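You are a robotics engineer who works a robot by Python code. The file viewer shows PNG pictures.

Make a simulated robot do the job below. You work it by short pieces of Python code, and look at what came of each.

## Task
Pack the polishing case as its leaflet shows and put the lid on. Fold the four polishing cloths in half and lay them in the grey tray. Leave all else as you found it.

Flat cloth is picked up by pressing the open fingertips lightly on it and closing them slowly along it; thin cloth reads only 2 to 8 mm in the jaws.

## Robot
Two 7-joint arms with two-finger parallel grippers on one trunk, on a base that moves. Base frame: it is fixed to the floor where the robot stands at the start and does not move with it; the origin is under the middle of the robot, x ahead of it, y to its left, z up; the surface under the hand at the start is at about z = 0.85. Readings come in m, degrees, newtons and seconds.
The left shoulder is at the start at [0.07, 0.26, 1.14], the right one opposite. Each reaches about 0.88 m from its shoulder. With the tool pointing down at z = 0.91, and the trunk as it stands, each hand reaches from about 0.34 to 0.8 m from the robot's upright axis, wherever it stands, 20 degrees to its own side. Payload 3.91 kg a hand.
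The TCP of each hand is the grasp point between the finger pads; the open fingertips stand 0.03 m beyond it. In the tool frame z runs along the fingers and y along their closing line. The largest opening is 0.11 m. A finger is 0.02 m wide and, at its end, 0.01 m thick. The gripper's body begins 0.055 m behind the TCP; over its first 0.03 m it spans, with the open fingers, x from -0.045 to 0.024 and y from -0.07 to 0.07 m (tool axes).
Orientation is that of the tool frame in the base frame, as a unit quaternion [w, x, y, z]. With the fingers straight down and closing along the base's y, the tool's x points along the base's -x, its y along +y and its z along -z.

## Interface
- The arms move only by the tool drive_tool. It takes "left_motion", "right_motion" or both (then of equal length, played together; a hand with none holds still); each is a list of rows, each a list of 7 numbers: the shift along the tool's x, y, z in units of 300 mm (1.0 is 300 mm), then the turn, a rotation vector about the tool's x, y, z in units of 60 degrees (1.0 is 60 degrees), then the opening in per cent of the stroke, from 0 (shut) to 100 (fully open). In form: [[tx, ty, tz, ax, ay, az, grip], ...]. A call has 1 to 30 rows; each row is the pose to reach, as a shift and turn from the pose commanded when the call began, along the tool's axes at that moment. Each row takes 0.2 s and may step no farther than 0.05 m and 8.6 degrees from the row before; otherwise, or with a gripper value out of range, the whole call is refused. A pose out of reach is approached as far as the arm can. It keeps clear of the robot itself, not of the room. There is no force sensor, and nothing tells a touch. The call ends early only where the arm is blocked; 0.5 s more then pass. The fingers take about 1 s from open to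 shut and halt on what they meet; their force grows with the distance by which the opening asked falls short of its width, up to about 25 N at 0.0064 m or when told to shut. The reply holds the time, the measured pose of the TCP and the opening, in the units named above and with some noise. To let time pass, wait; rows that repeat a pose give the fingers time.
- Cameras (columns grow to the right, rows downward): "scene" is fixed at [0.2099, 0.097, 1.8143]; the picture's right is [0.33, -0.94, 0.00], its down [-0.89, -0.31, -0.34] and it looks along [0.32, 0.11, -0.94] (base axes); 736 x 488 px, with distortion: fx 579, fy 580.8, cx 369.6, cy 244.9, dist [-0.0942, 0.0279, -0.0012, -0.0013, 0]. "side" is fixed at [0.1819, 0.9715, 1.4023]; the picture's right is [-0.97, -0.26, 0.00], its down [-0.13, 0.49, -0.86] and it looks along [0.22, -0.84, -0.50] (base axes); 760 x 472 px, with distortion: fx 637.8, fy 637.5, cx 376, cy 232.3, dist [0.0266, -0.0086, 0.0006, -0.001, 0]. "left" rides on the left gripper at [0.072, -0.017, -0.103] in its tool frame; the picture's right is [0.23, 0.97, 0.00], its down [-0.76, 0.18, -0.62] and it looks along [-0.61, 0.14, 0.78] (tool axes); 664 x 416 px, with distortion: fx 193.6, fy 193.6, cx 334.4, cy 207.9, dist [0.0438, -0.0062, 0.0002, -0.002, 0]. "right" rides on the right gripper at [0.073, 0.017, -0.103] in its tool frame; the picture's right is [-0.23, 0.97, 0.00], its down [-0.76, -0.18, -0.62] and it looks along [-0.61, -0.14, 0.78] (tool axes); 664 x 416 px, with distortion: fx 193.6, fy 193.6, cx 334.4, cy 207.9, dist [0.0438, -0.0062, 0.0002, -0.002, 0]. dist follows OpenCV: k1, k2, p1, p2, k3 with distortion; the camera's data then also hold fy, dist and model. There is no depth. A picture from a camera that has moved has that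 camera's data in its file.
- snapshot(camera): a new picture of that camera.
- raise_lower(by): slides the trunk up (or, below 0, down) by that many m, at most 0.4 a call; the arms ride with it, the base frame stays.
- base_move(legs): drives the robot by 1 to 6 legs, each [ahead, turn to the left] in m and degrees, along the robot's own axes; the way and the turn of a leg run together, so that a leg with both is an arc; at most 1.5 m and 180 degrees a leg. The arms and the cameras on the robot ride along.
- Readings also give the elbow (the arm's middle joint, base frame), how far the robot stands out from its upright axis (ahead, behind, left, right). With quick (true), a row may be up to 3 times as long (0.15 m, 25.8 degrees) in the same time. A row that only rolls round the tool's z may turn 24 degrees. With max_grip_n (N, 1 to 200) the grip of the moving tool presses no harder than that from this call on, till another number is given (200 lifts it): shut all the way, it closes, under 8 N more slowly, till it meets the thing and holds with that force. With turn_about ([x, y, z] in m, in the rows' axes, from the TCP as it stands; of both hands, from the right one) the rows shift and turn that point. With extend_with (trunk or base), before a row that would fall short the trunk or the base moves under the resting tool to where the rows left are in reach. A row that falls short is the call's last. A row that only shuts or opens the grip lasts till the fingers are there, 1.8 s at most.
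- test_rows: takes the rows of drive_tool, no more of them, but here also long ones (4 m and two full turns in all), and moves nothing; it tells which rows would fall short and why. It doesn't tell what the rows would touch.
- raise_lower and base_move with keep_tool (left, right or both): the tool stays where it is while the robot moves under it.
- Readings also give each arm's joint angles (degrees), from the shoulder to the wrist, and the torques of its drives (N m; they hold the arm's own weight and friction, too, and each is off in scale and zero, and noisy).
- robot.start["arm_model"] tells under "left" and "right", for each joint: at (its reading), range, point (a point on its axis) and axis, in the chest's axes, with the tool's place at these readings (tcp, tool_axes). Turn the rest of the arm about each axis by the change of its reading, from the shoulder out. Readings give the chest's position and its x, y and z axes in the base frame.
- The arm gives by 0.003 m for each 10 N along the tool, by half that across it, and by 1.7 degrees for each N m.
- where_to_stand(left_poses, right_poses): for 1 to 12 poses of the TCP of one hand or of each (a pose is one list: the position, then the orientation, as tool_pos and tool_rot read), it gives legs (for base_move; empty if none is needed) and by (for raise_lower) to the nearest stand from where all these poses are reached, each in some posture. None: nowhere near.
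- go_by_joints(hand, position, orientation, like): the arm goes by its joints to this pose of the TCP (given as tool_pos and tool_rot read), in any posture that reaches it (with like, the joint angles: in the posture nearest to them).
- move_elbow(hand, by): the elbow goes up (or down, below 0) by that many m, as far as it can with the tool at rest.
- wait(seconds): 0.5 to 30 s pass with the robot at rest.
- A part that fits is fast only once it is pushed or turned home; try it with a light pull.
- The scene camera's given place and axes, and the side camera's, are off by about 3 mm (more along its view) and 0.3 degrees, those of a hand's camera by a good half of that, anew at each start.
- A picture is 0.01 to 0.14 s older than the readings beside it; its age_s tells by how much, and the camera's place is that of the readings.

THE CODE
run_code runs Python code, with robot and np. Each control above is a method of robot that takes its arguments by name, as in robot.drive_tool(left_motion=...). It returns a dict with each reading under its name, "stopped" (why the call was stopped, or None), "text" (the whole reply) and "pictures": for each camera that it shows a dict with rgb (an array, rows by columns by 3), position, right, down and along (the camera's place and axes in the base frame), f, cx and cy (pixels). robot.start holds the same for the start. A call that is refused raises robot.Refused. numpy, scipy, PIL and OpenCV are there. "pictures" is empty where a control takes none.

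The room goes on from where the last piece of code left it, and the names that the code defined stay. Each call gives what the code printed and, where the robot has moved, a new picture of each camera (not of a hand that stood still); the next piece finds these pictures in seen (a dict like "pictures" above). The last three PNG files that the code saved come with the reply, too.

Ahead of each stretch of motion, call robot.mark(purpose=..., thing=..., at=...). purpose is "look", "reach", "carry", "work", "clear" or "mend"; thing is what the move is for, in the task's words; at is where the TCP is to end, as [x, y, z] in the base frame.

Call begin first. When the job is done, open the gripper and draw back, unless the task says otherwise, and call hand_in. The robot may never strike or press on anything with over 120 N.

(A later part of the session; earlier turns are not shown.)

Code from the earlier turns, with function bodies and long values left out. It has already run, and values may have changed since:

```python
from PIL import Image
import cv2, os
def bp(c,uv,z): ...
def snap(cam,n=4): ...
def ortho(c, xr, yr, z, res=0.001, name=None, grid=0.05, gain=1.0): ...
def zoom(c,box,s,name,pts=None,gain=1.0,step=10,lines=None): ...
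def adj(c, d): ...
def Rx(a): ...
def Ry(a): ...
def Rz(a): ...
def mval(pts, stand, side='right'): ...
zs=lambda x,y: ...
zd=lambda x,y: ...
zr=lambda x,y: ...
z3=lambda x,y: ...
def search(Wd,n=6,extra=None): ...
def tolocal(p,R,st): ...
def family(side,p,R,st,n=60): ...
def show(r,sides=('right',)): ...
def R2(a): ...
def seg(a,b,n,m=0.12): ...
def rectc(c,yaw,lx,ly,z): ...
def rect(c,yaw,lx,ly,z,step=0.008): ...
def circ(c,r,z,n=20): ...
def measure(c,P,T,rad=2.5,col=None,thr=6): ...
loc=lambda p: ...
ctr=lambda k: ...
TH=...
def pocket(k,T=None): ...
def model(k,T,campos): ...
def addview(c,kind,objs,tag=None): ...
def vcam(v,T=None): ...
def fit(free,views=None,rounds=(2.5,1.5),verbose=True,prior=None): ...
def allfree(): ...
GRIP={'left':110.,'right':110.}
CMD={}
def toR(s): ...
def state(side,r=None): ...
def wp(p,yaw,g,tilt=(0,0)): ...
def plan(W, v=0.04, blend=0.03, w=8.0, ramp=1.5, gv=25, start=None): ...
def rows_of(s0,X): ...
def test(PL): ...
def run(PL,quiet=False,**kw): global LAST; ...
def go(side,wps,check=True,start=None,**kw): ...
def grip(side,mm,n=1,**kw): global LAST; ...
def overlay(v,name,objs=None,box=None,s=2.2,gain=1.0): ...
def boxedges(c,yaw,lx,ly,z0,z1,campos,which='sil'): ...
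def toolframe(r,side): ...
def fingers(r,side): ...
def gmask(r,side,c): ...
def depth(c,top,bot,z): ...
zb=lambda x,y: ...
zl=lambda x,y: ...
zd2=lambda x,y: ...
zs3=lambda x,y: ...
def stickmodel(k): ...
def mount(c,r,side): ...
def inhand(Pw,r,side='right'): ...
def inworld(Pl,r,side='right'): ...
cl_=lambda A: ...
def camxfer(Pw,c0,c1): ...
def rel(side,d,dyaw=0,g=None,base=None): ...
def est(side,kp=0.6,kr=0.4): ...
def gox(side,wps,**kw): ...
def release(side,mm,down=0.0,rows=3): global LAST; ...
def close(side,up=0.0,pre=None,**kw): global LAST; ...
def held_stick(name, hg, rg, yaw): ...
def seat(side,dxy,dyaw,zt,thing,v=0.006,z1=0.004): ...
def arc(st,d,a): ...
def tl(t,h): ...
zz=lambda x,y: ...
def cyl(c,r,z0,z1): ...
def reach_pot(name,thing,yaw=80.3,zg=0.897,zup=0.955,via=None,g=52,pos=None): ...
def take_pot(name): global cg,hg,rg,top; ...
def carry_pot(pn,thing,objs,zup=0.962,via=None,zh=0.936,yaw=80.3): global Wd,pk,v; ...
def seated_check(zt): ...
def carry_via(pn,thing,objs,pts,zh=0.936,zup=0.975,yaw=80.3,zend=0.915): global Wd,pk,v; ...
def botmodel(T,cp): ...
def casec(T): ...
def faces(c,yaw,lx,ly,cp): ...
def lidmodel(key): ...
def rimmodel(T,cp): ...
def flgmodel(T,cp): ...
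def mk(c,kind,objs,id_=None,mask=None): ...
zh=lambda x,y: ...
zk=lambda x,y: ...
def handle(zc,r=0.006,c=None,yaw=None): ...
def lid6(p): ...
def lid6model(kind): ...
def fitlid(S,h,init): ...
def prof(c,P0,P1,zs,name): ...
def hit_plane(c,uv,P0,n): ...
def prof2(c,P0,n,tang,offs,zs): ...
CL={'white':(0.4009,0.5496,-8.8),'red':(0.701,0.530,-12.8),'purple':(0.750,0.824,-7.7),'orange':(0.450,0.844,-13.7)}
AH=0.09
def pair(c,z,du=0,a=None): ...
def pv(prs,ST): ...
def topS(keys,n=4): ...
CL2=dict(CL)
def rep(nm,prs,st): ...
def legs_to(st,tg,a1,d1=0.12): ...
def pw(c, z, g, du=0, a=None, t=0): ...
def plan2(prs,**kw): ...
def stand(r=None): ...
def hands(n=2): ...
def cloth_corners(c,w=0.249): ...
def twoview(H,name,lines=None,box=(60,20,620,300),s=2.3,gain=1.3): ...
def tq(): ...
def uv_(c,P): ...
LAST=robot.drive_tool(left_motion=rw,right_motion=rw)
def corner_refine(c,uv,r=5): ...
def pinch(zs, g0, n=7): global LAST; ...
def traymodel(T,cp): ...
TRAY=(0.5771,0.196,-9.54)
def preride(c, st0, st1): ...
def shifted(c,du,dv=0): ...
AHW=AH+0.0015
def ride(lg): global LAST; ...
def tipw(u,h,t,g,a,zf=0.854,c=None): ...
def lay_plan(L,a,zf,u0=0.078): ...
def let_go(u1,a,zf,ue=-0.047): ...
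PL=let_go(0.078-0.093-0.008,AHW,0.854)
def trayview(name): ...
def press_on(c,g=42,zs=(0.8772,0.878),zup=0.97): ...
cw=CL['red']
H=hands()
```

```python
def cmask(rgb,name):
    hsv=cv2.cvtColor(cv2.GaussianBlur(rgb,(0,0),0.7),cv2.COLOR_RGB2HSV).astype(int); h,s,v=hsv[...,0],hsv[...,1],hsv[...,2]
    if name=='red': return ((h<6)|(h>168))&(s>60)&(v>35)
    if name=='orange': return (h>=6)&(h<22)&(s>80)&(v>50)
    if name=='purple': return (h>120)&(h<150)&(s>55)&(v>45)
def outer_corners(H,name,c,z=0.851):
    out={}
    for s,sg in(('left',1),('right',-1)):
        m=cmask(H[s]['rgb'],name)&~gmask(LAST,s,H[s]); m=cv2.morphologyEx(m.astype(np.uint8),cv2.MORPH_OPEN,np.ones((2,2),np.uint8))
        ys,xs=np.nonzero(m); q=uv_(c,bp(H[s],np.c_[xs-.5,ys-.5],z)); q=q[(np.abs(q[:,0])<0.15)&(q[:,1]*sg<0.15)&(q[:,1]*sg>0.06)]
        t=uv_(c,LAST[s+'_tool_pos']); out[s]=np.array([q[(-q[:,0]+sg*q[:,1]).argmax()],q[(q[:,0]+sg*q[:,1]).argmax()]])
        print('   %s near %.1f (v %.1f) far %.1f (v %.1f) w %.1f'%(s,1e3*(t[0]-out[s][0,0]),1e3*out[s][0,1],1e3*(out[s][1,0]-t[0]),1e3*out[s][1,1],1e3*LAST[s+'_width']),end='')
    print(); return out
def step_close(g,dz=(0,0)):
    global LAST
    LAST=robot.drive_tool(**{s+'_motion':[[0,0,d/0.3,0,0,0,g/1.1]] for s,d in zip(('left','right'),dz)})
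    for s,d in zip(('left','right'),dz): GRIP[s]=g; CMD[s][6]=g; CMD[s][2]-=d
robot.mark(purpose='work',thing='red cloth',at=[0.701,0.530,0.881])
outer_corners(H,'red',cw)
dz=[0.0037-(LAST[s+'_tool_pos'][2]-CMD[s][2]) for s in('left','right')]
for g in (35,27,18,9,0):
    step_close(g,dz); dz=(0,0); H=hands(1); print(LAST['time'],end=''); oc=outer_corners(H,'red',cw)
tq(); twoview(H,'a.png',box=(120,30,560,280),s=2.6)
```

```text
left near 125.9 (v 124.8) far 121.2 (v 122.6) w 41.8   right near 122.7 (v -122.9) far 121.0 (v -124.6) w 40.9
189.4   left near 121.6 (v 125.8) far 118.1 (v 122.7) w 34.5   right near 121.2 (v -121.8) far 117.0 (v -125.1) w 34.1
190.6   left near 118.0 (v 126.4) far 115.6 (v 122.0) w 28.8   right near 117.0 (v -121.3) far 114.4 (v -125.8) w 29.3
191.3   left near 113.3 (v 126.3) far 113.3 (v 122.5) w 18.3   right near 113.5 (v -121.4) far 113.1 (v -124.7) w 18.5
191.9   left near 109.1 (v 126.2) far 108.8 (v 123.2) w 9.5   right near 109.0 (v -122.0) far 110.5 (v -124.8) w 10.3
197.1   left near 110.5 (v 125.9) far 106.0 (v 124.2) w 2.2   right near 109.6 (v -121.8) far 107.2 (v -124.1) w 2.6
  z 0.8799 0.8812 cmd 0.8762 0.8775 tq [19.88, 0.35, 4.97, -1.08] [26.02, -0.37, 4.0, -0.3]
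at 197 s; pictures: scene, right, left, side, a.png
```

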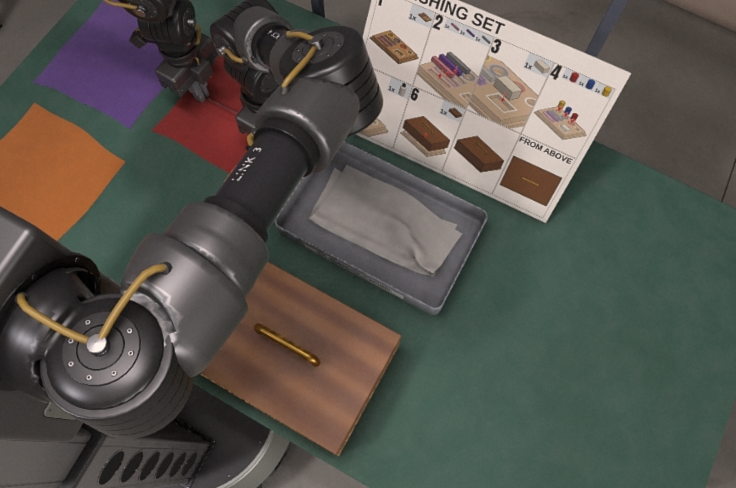

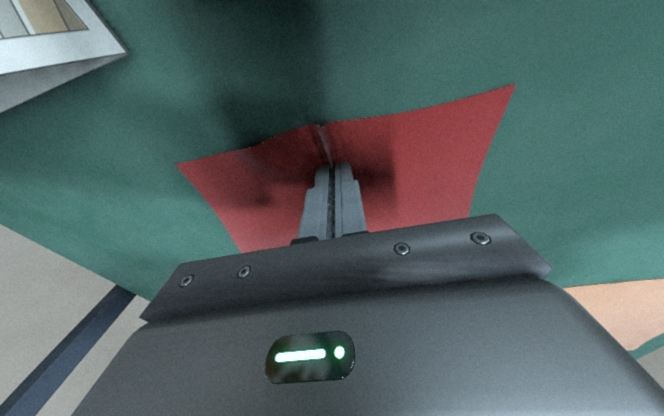

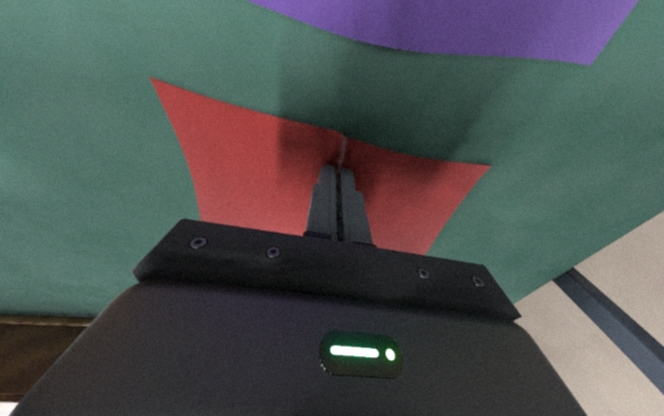

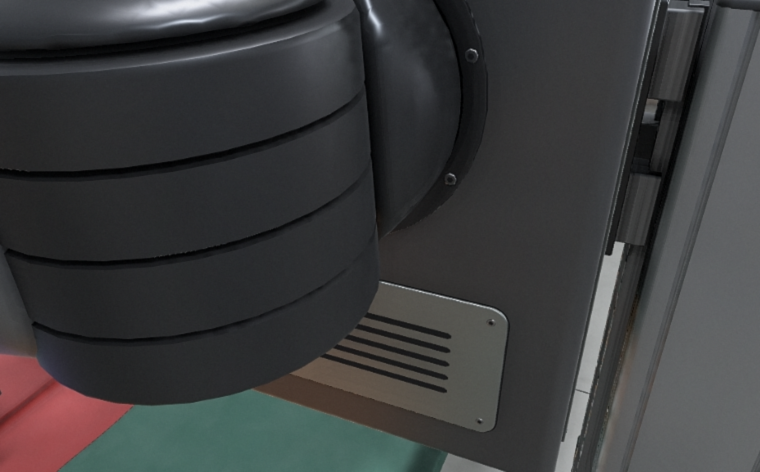

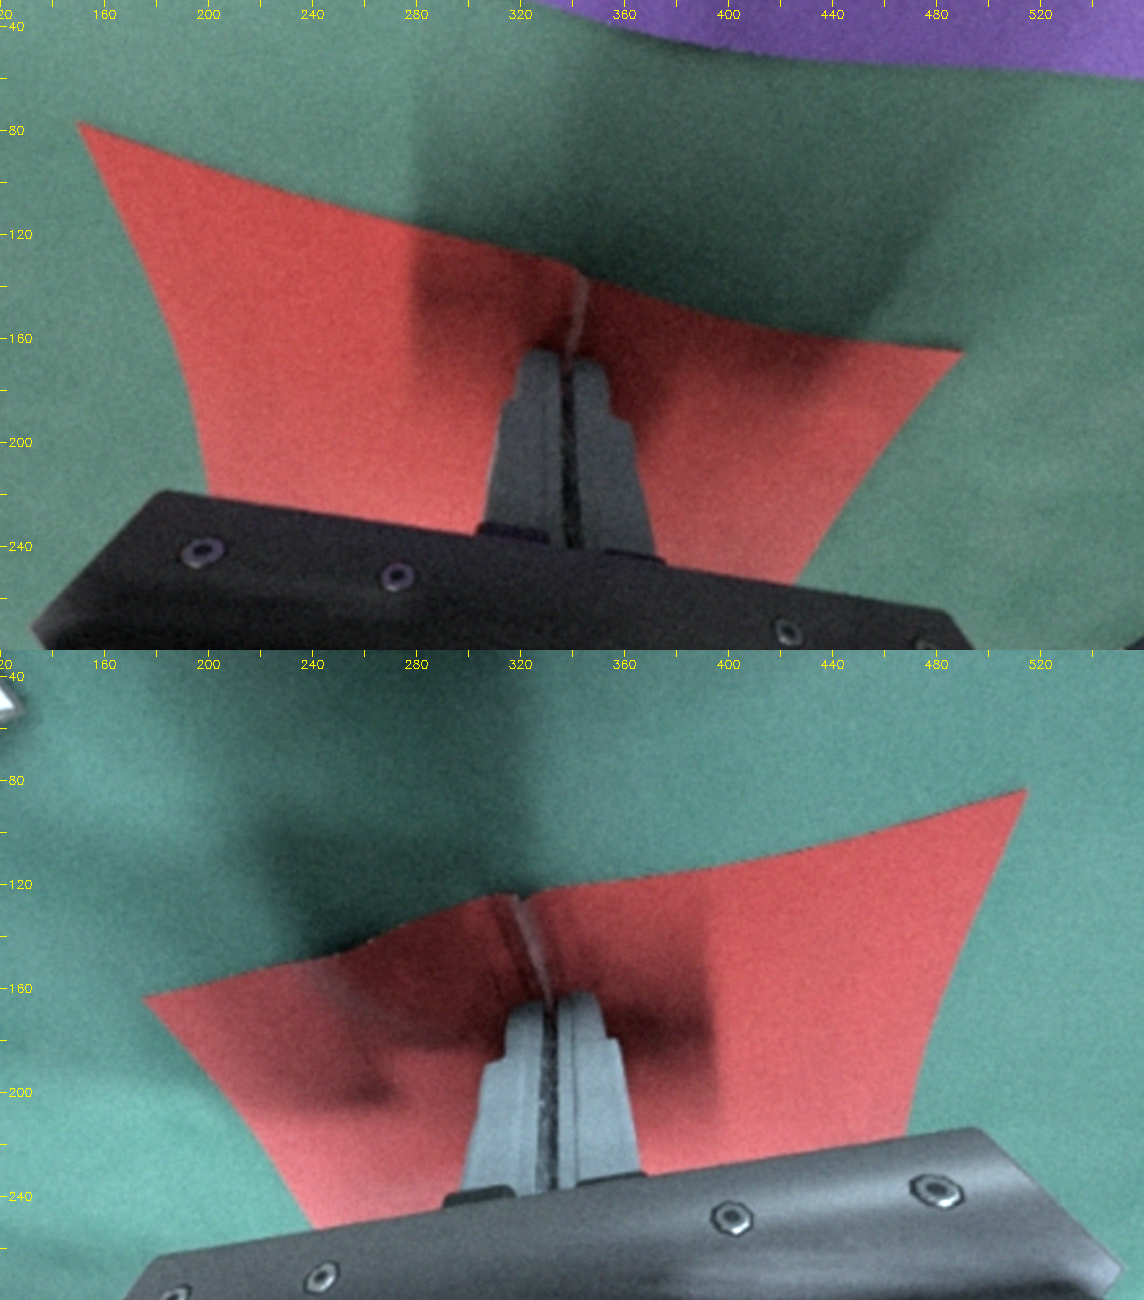

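```python
print(CMD, GRIP, cw, stand())
```

```text
{'left': array([   0.7209,    0.6178,    0.8762, -102.8   ,   -0.    ,   -0.    ,    0.    ]), 'right': array([ 0.6811,  0.4422,  0.8775, 77.2   , -0.    , -0.    ,  0.    ])} {'left': 0, 'right': 0} (0.701, 0.53, -12.8) [ 0.1691  0.5777 -7.8279  1.3265]
at 197 s; pictures: none, as the robot has not moved
```

```python
Image.fromarray(snap('scene',2)['rgb']).save('a.png')
H=hands(); twoview(H,'b.png')
```

```text
at 197 s; pictures: a.png, b.png
```

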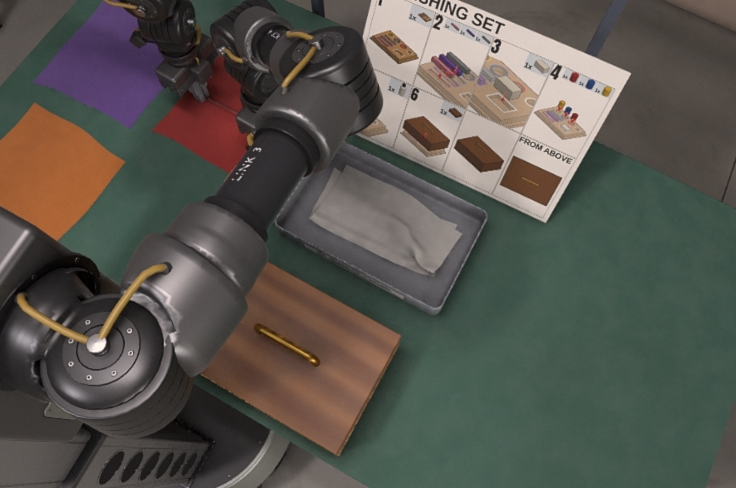

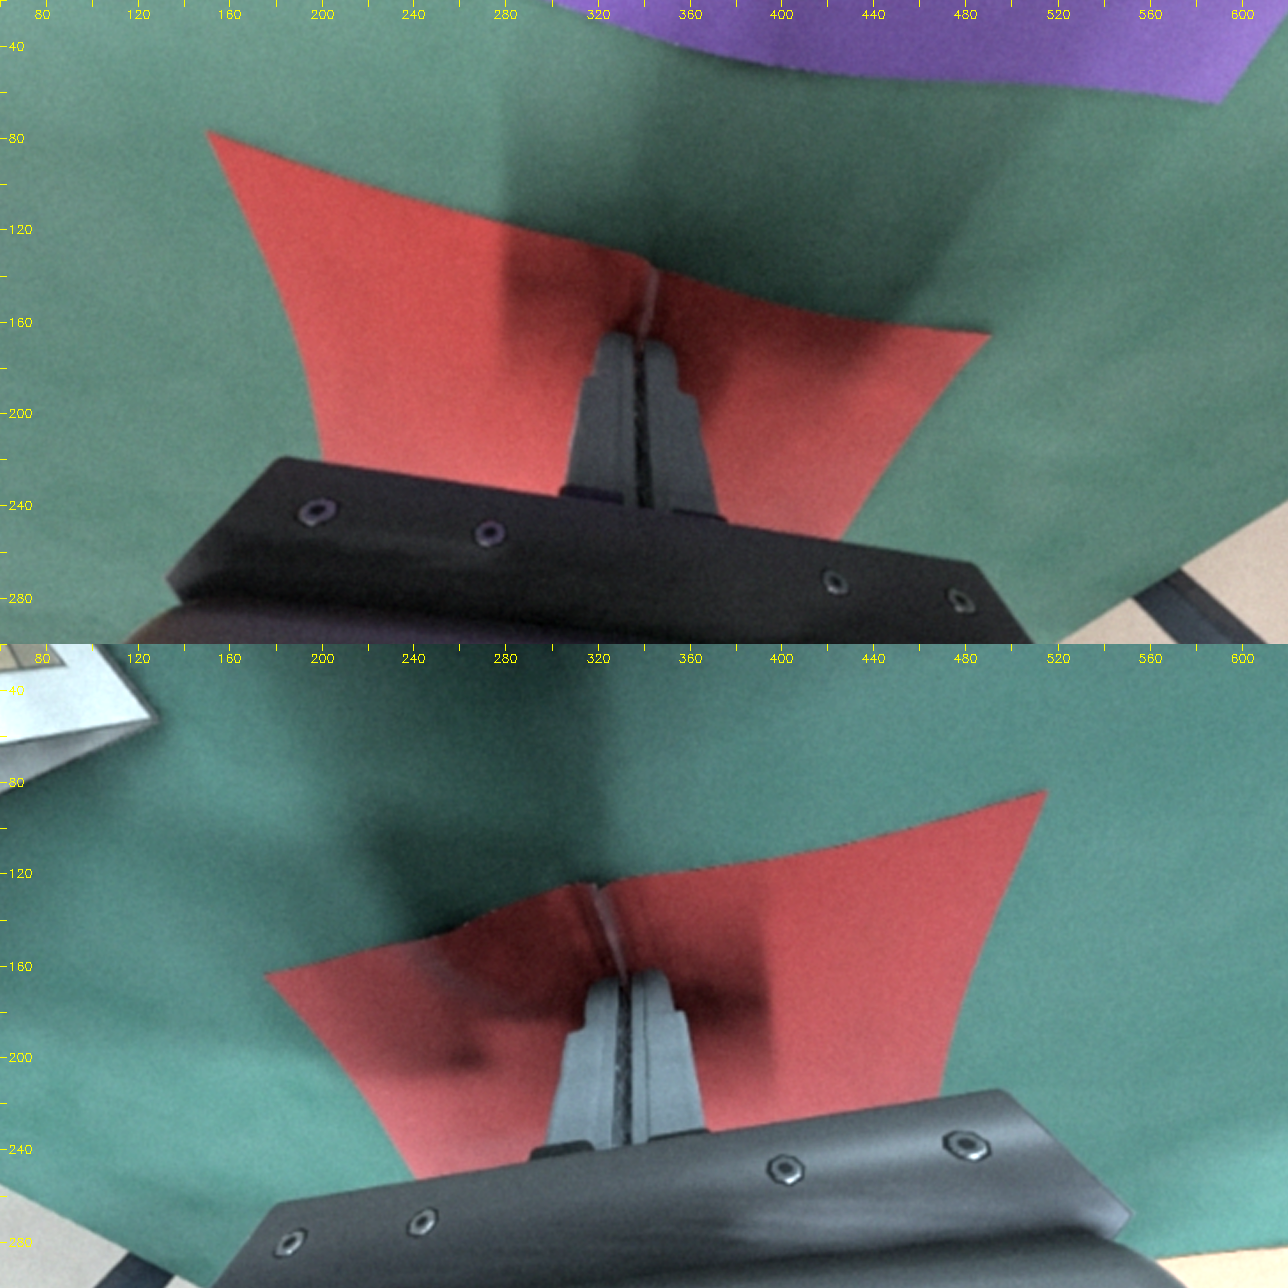

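```python
scn=adj(snap('scene',2),TH['c_scene'])
tr=bp(scn,np.array([[630,74.]]),1.12)[0]; br=bp(scn,np.array([[546,221.]]),0.85)[0]; print(tr,br, uv_(TRAY,tr),uv_(TRAY,br))
bl=np.array([0.743,0.334,0.85]); tl_=bl+(tr-br); print(tl_)
LF=np.array([bl+(br-bl)*a+(tr-br)*b for a in np.linspace(0,1,60) for b in np.linspace(0,1,40)])
def body_pts(c,z,L=0.11):
    P=[]
    R=R2(c[2])
    for v in np.linspace(-0.125,0.125,11):
        for dz,du in ((-0.03,0.01),(-0.03-L/2,0.025),(-0.03-L,0.035)):
            P.append([*(np.array(c[:2])+R@[du,v]),z+dz])
    for sg in (1,-1):
        for du,dv,dz in ((0.07,-0.045,0.055),(0.07,0.024,0.055),(0.07,0.024,0.1),(0.05,0.11,0.1),(0.05,0.11,0.14)):
            P.append([*(np.array(c[:2])+R@[du,sg*(AH+dv)]),z+dz])
    return np.array(P)
from scipy.spatial import cKDTree
KT=cKDTree(LF)
def sweep(c0,z,turn,st0=None):
    st0=stand() if st0 is None else st0; out=[]
    for a in np.linspace(0,turn,15):
        p=st0[:2]+R2(a)@(np.array(c0[:2])-st0[:2]); out.append(KT.query(body_pts((*p,c0[2]+a),z))[0].min())
    return np.round(out,3)
st0=stand(); turn=-28; st1=arc(st0,0,turn)
for du,dv,dy in ((0.03,0,0),(0,0,0),(-0.02,0.02,0),(0,0.03,-10),(0,0.05,-15)):
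    c1=shifted(TRAY,du,dv); c1=(c1[0],c1[1],c1[2]+dy); c0=preride(c1,st0,st1); print(du,dv,dy,np.round(c0,3),sweep(c0,1.07,turn))
```

```text
[ 0.8239 -0.1     1.12  ] [ 0.6882 -0.0827  0.85  ] [ 0.2924 -0.2511] [ 0.1558 -0.2565]
[0.8786 0.3167 1.12  ]
0.03 0 0 [ 0.737  0.442 18.46 ] [0.011 0.012 0.004 0.004 0.005 0.011 0.02  0.029 0.039 0.05  0.061 0.073 0.086 0.099 0.105]
0 0 0 [ 0.709  0.432 18.46 ] [0.005 0.007 0.013 0.02  0.028 0.036 0.046 0.055 0.065 0.076 0.088 0.1   0.113 0.126 0.132]
-0.02 0.02 0 [ 0.683  0.445 18.46 ] [0.026 0.031 0.036 0.043 0.05  0.058 0.067 0.076 0.086 0.096 0.107 0.119 0.131 0.143 0.149]
0 0.03 -10 [0.699 0.461 8.46 ] [0.031 0.034 0.04  0.047 0.054 0.062 0.07  0.079 0.089 0.094 0.098 0.101 0.104 0.107 0.112]
0 0.05 -15 [0.693 0.48  3.46 ] [0.051 0.051 0.056 0.062 0.069 0.076 0.083 0.087 0.091 0.095 0.097 0.099 0.099 0.1   0.103]
at 197 s; pictures: none, as the robot has not moved
```

```python
st0=stand(); turn=-28; st1=arc(st0,0,turn)
c1=shifted(TRAY,0,0.055); c1=(c1[0],c1[1],c1[2]-16); c0=preride(c1,st0,st1); print(c0,sweep(c0,1.07,turn))
robot.mark(purpose='work',thing='red polishing cloth',at=list(map(float,pw(c0,1.07,0)[1][:3])))
PL=plan2([pw(cw,0.93,0),pw(cw,1.03,0,a=AHW),pw(c0,1.07,0,a=AHW)],v=[0.015,0.025,0.02],blend=[0.01,0.03,0],w=4,ramp=2.0,start={s:CMD[s].copy() for s in CMD})
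assert 'every row' in test(PL)
run(PL)
H=hands(); twoview(H,'b.png')
```

```text
(np.float64(0.691124574563813), np.float64(0.4843932733713726), np.float64(2.4600000000000035)) [0.056 0.054 0.06  0.066 0.072 0.079 0.084 0.089 0.092 0.095 0.097 0.098 0.099 0.099 0.101]
test (14 rows): every row is in reach
t 200.2 stopped None base [0.1715, 0.5792, -8.0] chest z 1.3261
  left [0.6873 0.5761 1.0698] yaw -87.7 tilt 0.3 w 0.002 q [103.5, 8.3, -109.9, 96.0, -70.6, 11.5, 97.4] el [0.646, 0.8, 1.405]
  right [0.6957 0.3942 1.0701] yaw 92.4 tilt 0.2 w 0.0022 q [105.4, 11.6, -115.1, 91.8, -67.6, 14.3, 69.5] el [0.561, 0.212, 1.413]
at 200 s; pictures: scene, right, left, side, b.png
```

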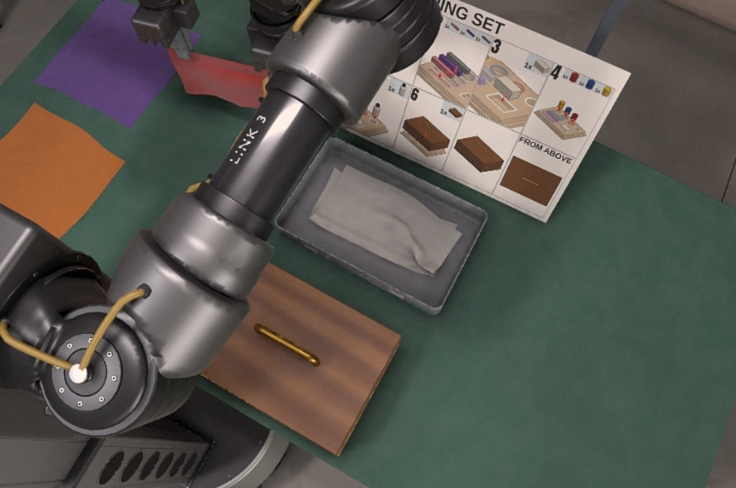

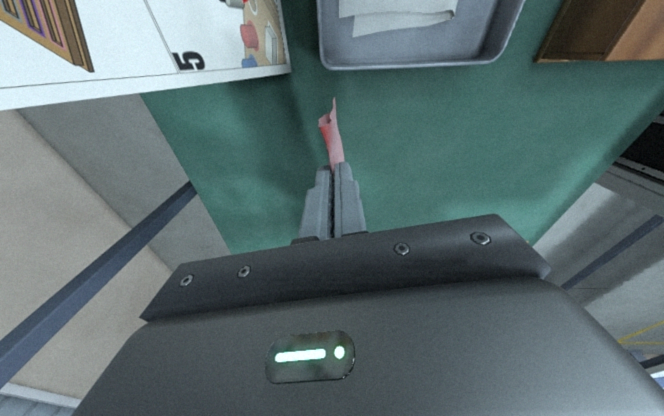

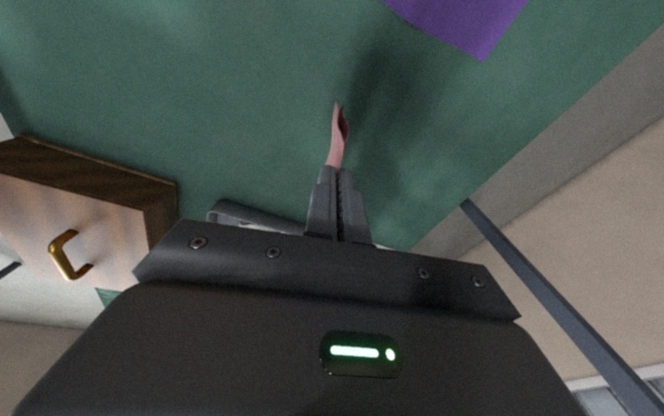

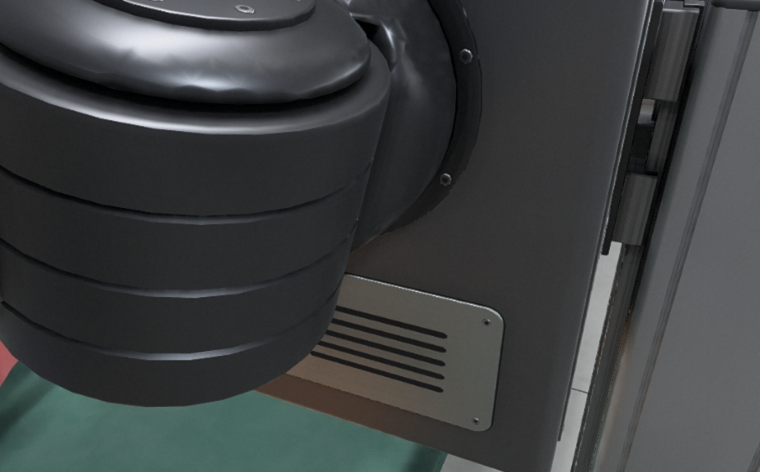

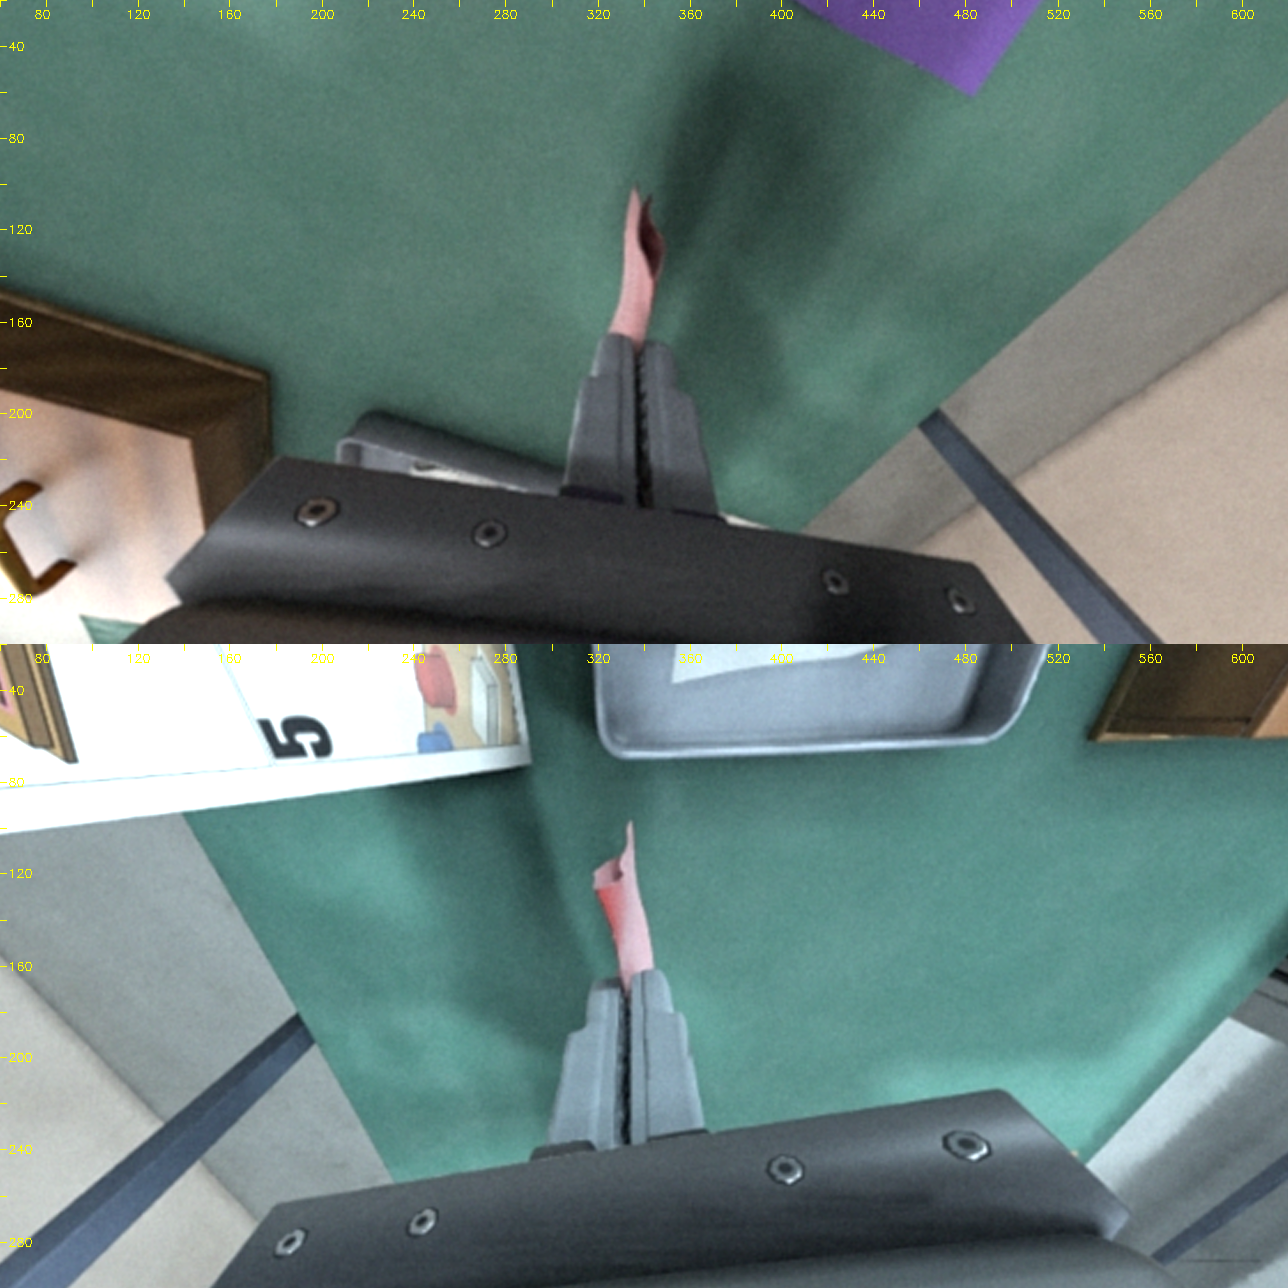

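```python
def lay_plan2(L,a,zf,u0=0.08,dv=0.0):
    c=shifted(TRAY,0,dv)
    W=[tipw(u0-0.02,L+0.055,0,0,a,zf,c),tipw(u0,L+0.015,0,0,a,zf,c),tipw(u0-0.002,L-0.004,0,0,a,zf,c),tipw(u0-0.024,L-0.016,4,0,a,zf,c),tipw(u0-L+0.008,0.024,18,0,a,zf,c),tipw(u0-L-0.008,0.0105,22,0,a,zf,c)]
    return plan2(W,v=[0.022,0.016,0.01,0.011,0.013,0.009],blend=[0.02,0.012,0.005,0.01,0.008,0],w=4.5)
L=0.108; zf=0.856; u0=0.080
robot.mark(purpose='carry',thing='red polishing cloth',at=list(map(float,tipw(u0-L-0.008,0.0105,22,0,AHW,zf)[1][:3])))
ride([[0,turn]])
PL=lay_plan2(L,AHW,zf,u0)
assert 'every row' in test(PL)
run(PL); tq()
H=hands(); twoview(H,'b.png')
```

```text
t 202.3 stopped None base [0.1695, 0.5752, -35.9] chest z 1.3261
  left [0.6277 0.3352 1.0695] yaw -115.7 tilt 0.2 w 0.0022 q [103.5, 8.3, -109.9, 95.9, -70.6, 11.5, 97.3] el [0.696, 0.552, 1.404]
  right [0.5493 0.1705 1.0698] yaw 64.4 tilt 0.2 w 0.0022 q [105.4, 11.6, -115.1, 92.0, -67.7, 14.2, 69.6] el [0.345, 0.072, 1.413]
test (24 rows): every row is in reach
t 208.3 stopped None base [0.1695, 0.5752, -35.9] chest z 1.3252
  left [0.5455 0.2936 0.8946] yaw -99.8 tilt 22.0 w 0.002 q [83.7, -15.2, -122.9, 85.8, -72.5, -21.1, 130.6] el [0.595, 0.44, 1.269]
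  right [0.5156 0.1137 0.8946] yaw 80.7 tilt 22.0 w 0.0022 q [85.3, 27.0, -123.4, 98.9, -38.2, -24.1, 38.9] el [0.271, 0.002, 1.279]
  z 0.8946 0.8946 cmd 0.8943 0.8943 tq [18.81, 0.6, 5.8, -0.3] [30.25, 0.98, 6.2, -0.27]
at 208 s; pictures: scene, right, left, side, b.png
```

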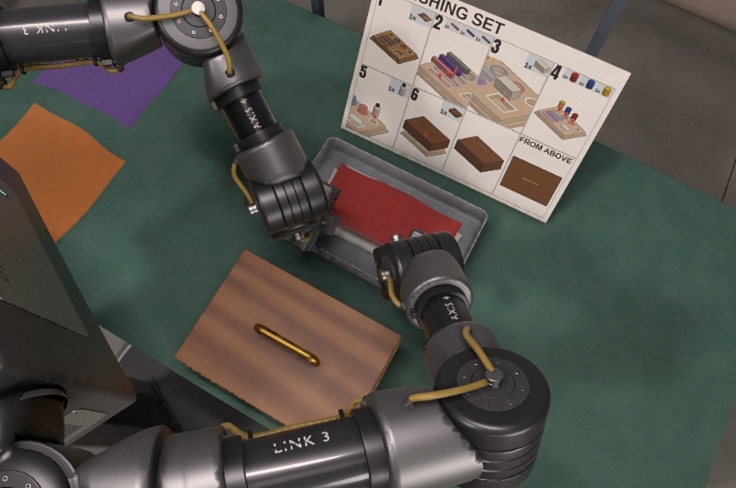

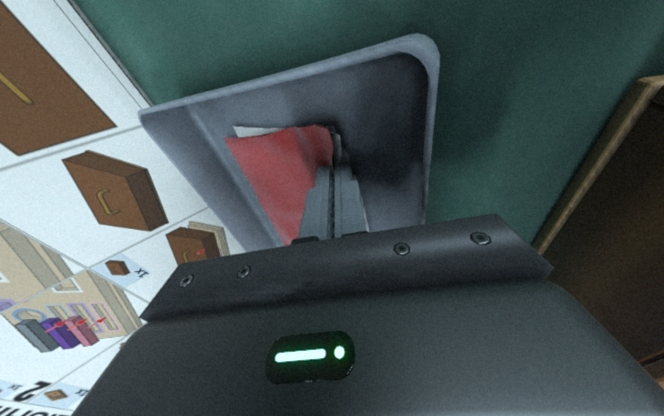

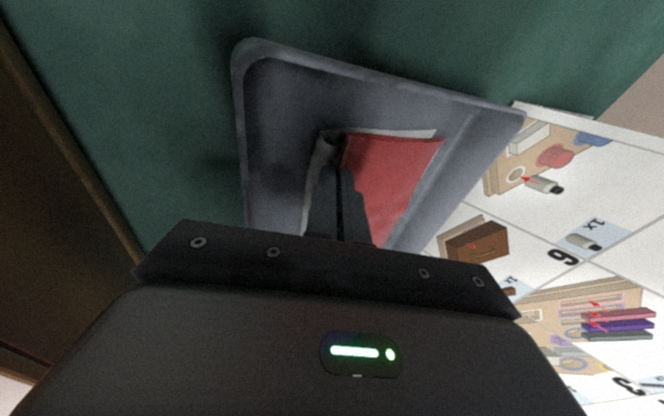

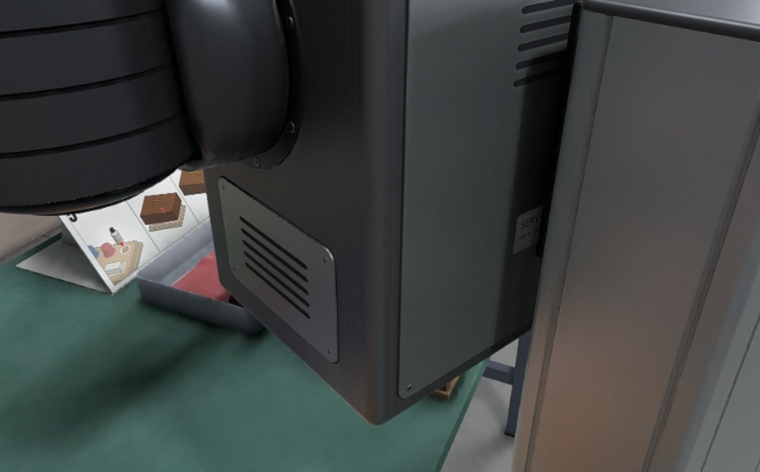

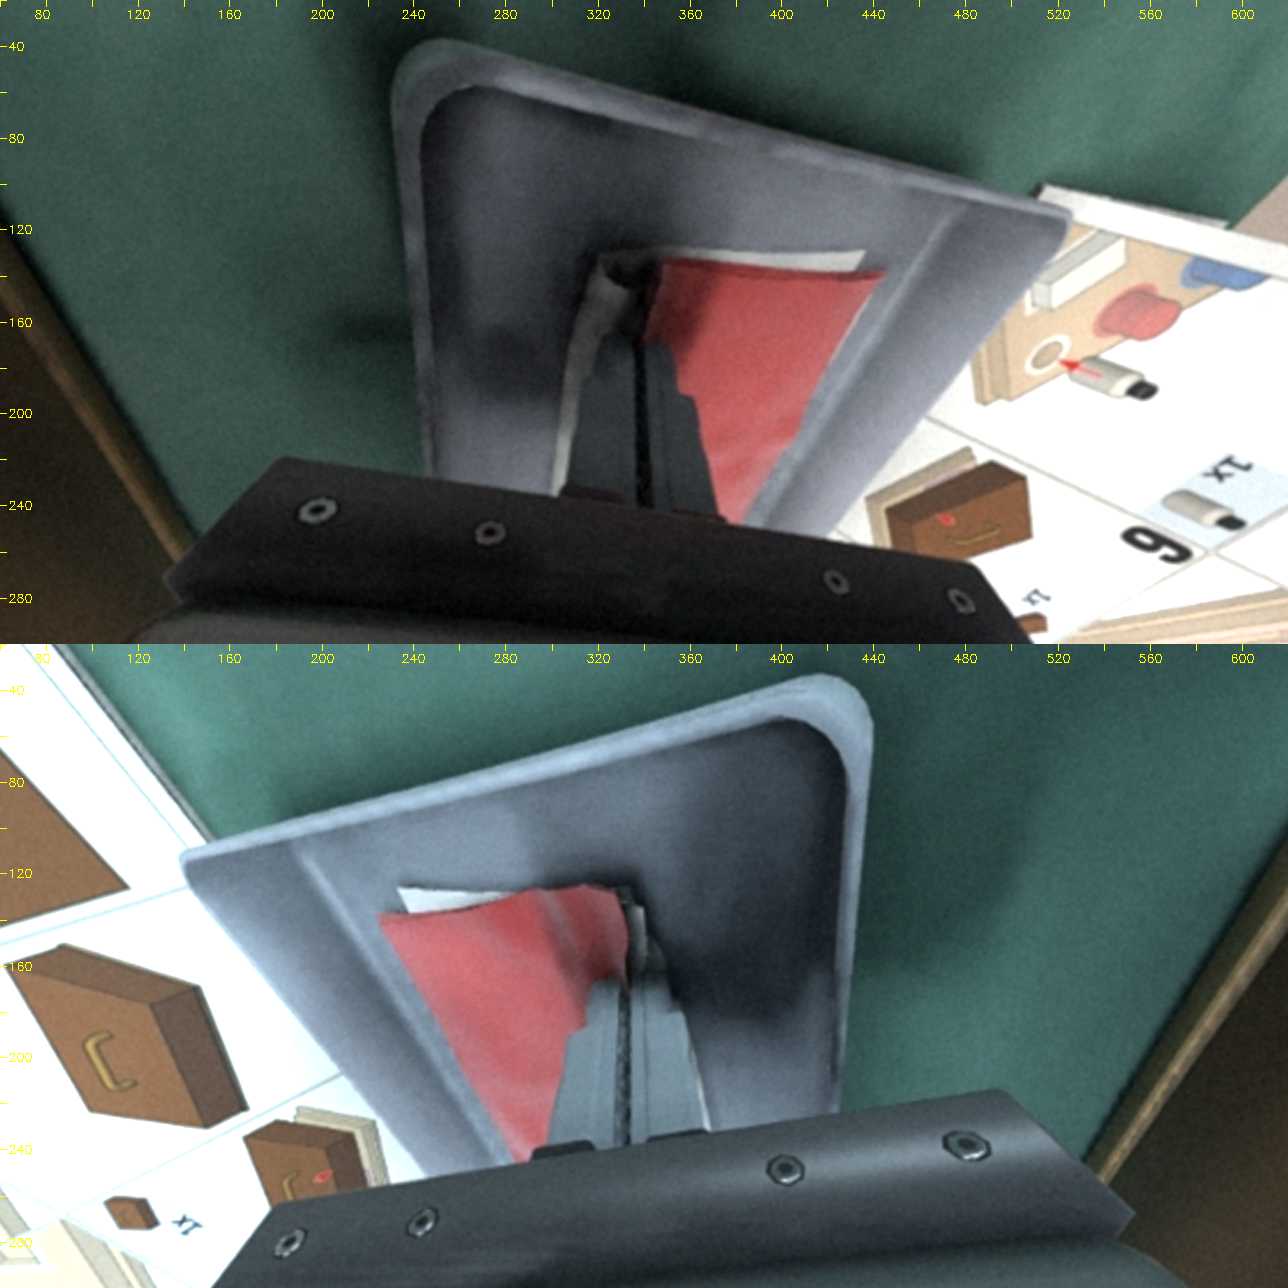

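```python
PL=let_go(u0-L-0.008,AHW,zf,ue=-0.052)
robot.mark(purpose='clear',thing='red polishing cloth',at=list(map(float,PL['right'][1][-1,:3])))
assert 'every row' in test(PL)
run(PL)
H,scn=trayview('a.png'); twoview(H,'b.png')
```

```text
test (10 rows): every row is in reach
t 211.5 stopped None base [0.1695, 0.5752, -35.9] chest z 1.3275
  left [0.5632 0.3115 1.0162] yaw -99.8 tilt 0.1 w 0.044 q [97.0, 0.3, -110.3, 95.6, -69.2, 4.8, 120.8] el [0.67, 0.506, 1.363]
  right [0.5264 0.0911 1.0157] yaw 80.3 tilt 0.2 w 0.044 q [100.6, 18.4, -121.1, 86.8, -62.9, 11.7, 42.3] el [0.317, 0.036, 1.38]
at 211 s; pictures: scene, right, left, side, a.png, b.png
```

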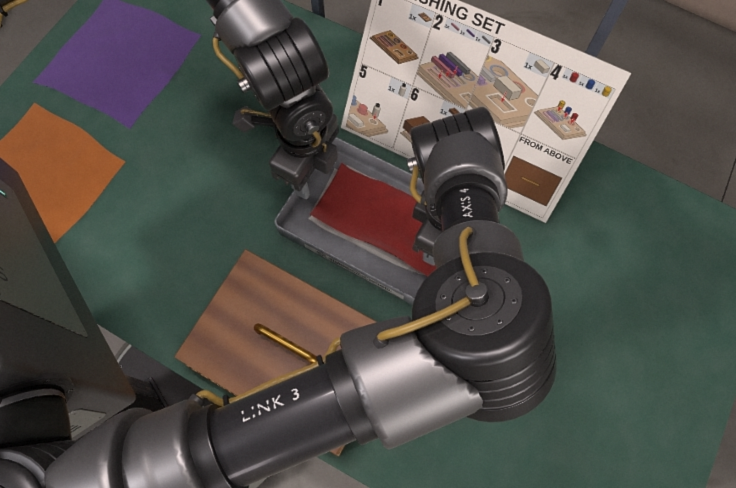

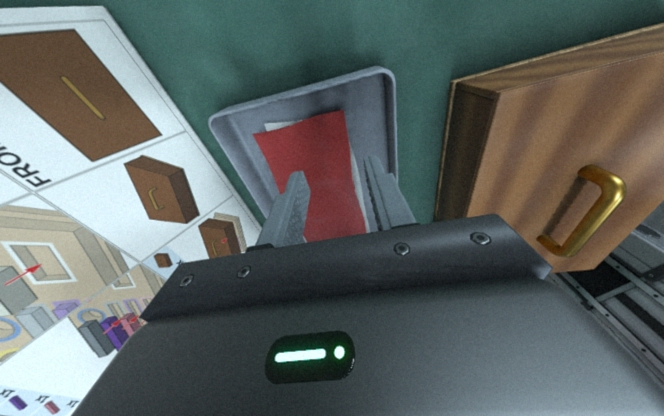

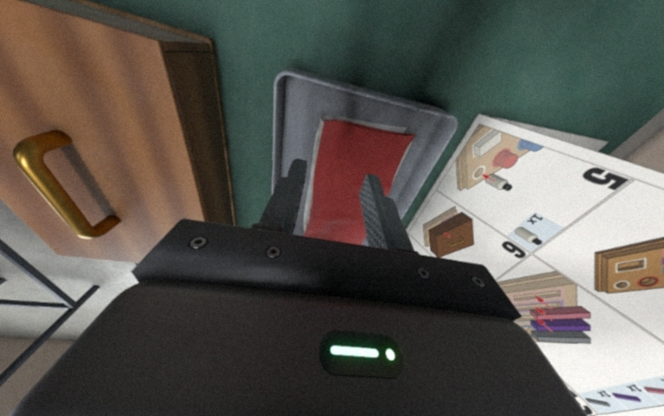

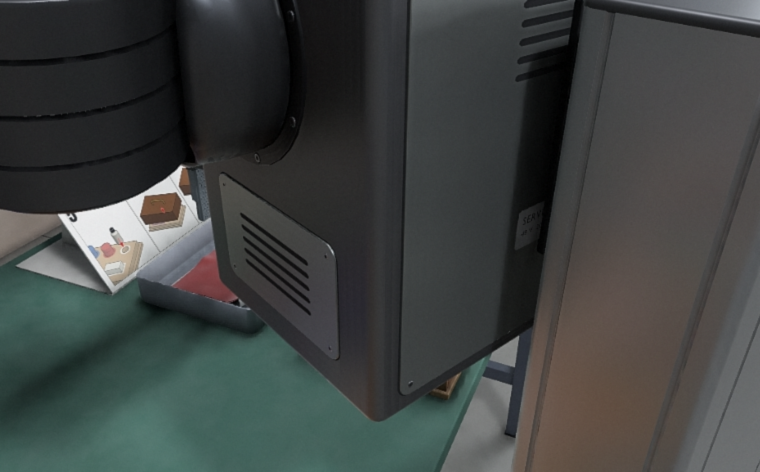

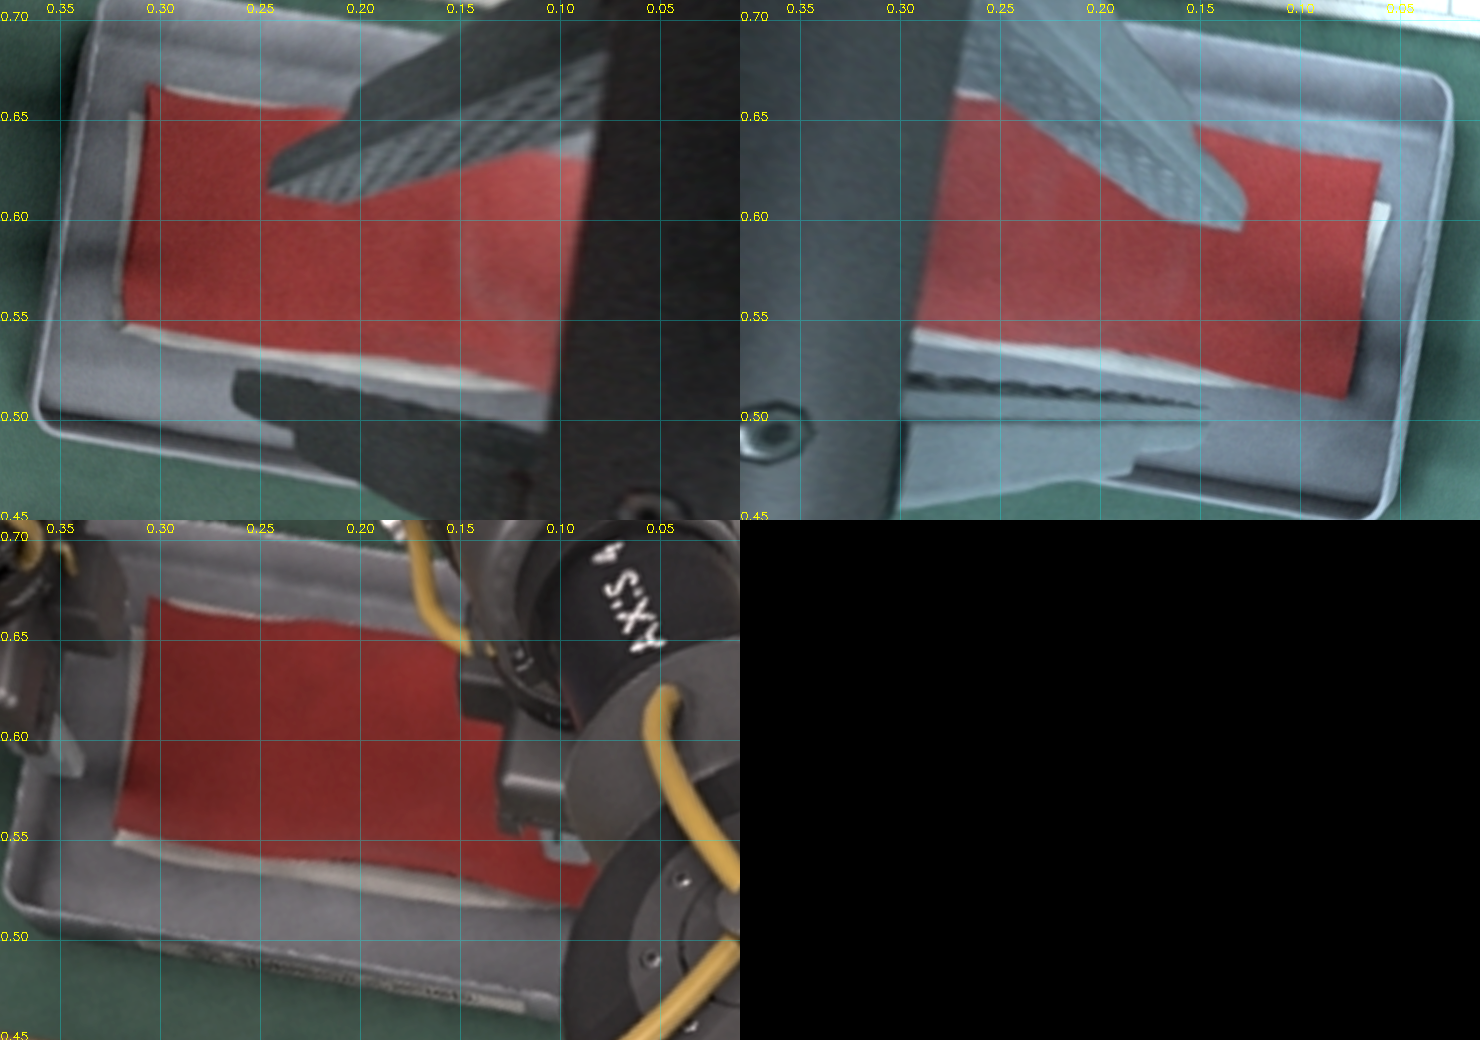

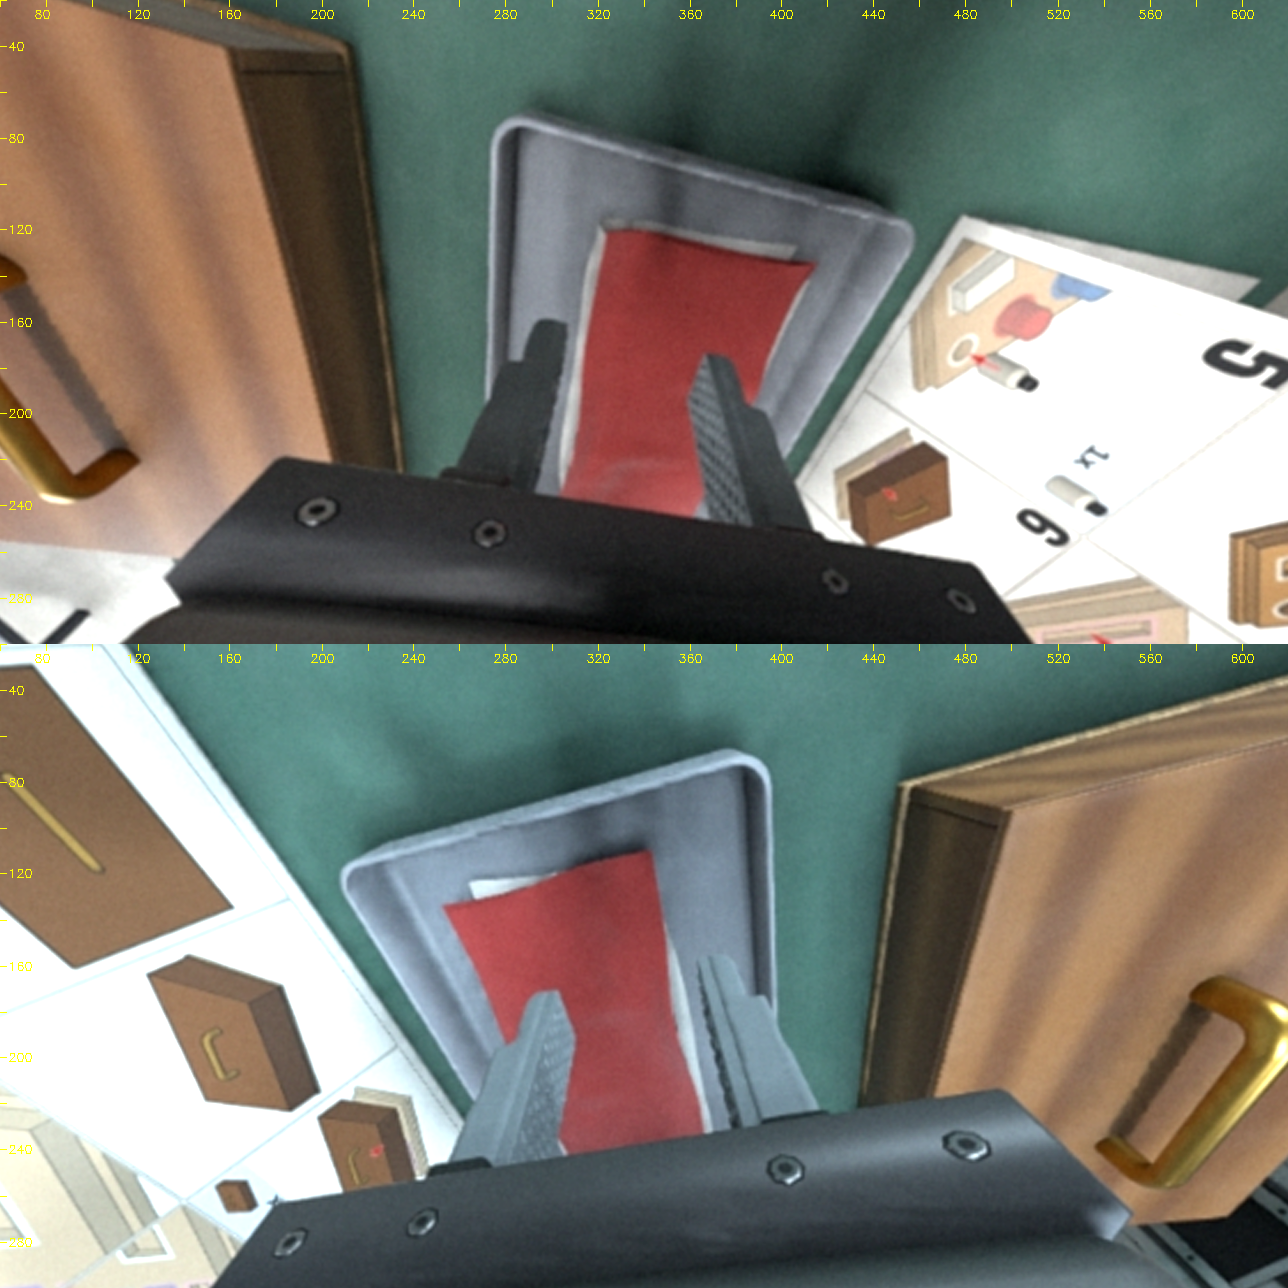

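```python
print(CL,CL2)
def sq(c,h=0.125,z=0.851): return [np.r_[np.array(c[:2])+R2(c[2])@[a*h,b*h],z] for a,b in((1,1),(1,-1),(-1,-1),(-1,1),(1,1))]
zoom(scn,(0,0,240,260),4,'a.png',lines=[sq(CL['purple']),sq(CL['orange'])],gain=1.2)
```

```text
{'white': (0.4009, 0.5496, -8.8), 'red': (0.701, 0.53, -12.8), 'purple': (0.75, 0.824, -7.7), 'orange': (0.45, 0.844, -13.7)} {'white': (0.4009, 0.5496, -8.8), 'red': (0.701, 0.53, -12.8), 'purple': (0.75, 0.824, -7.7), 'orange': (0.45, 0.844, 76.3)}
at 211 s; pictures: a.png
```

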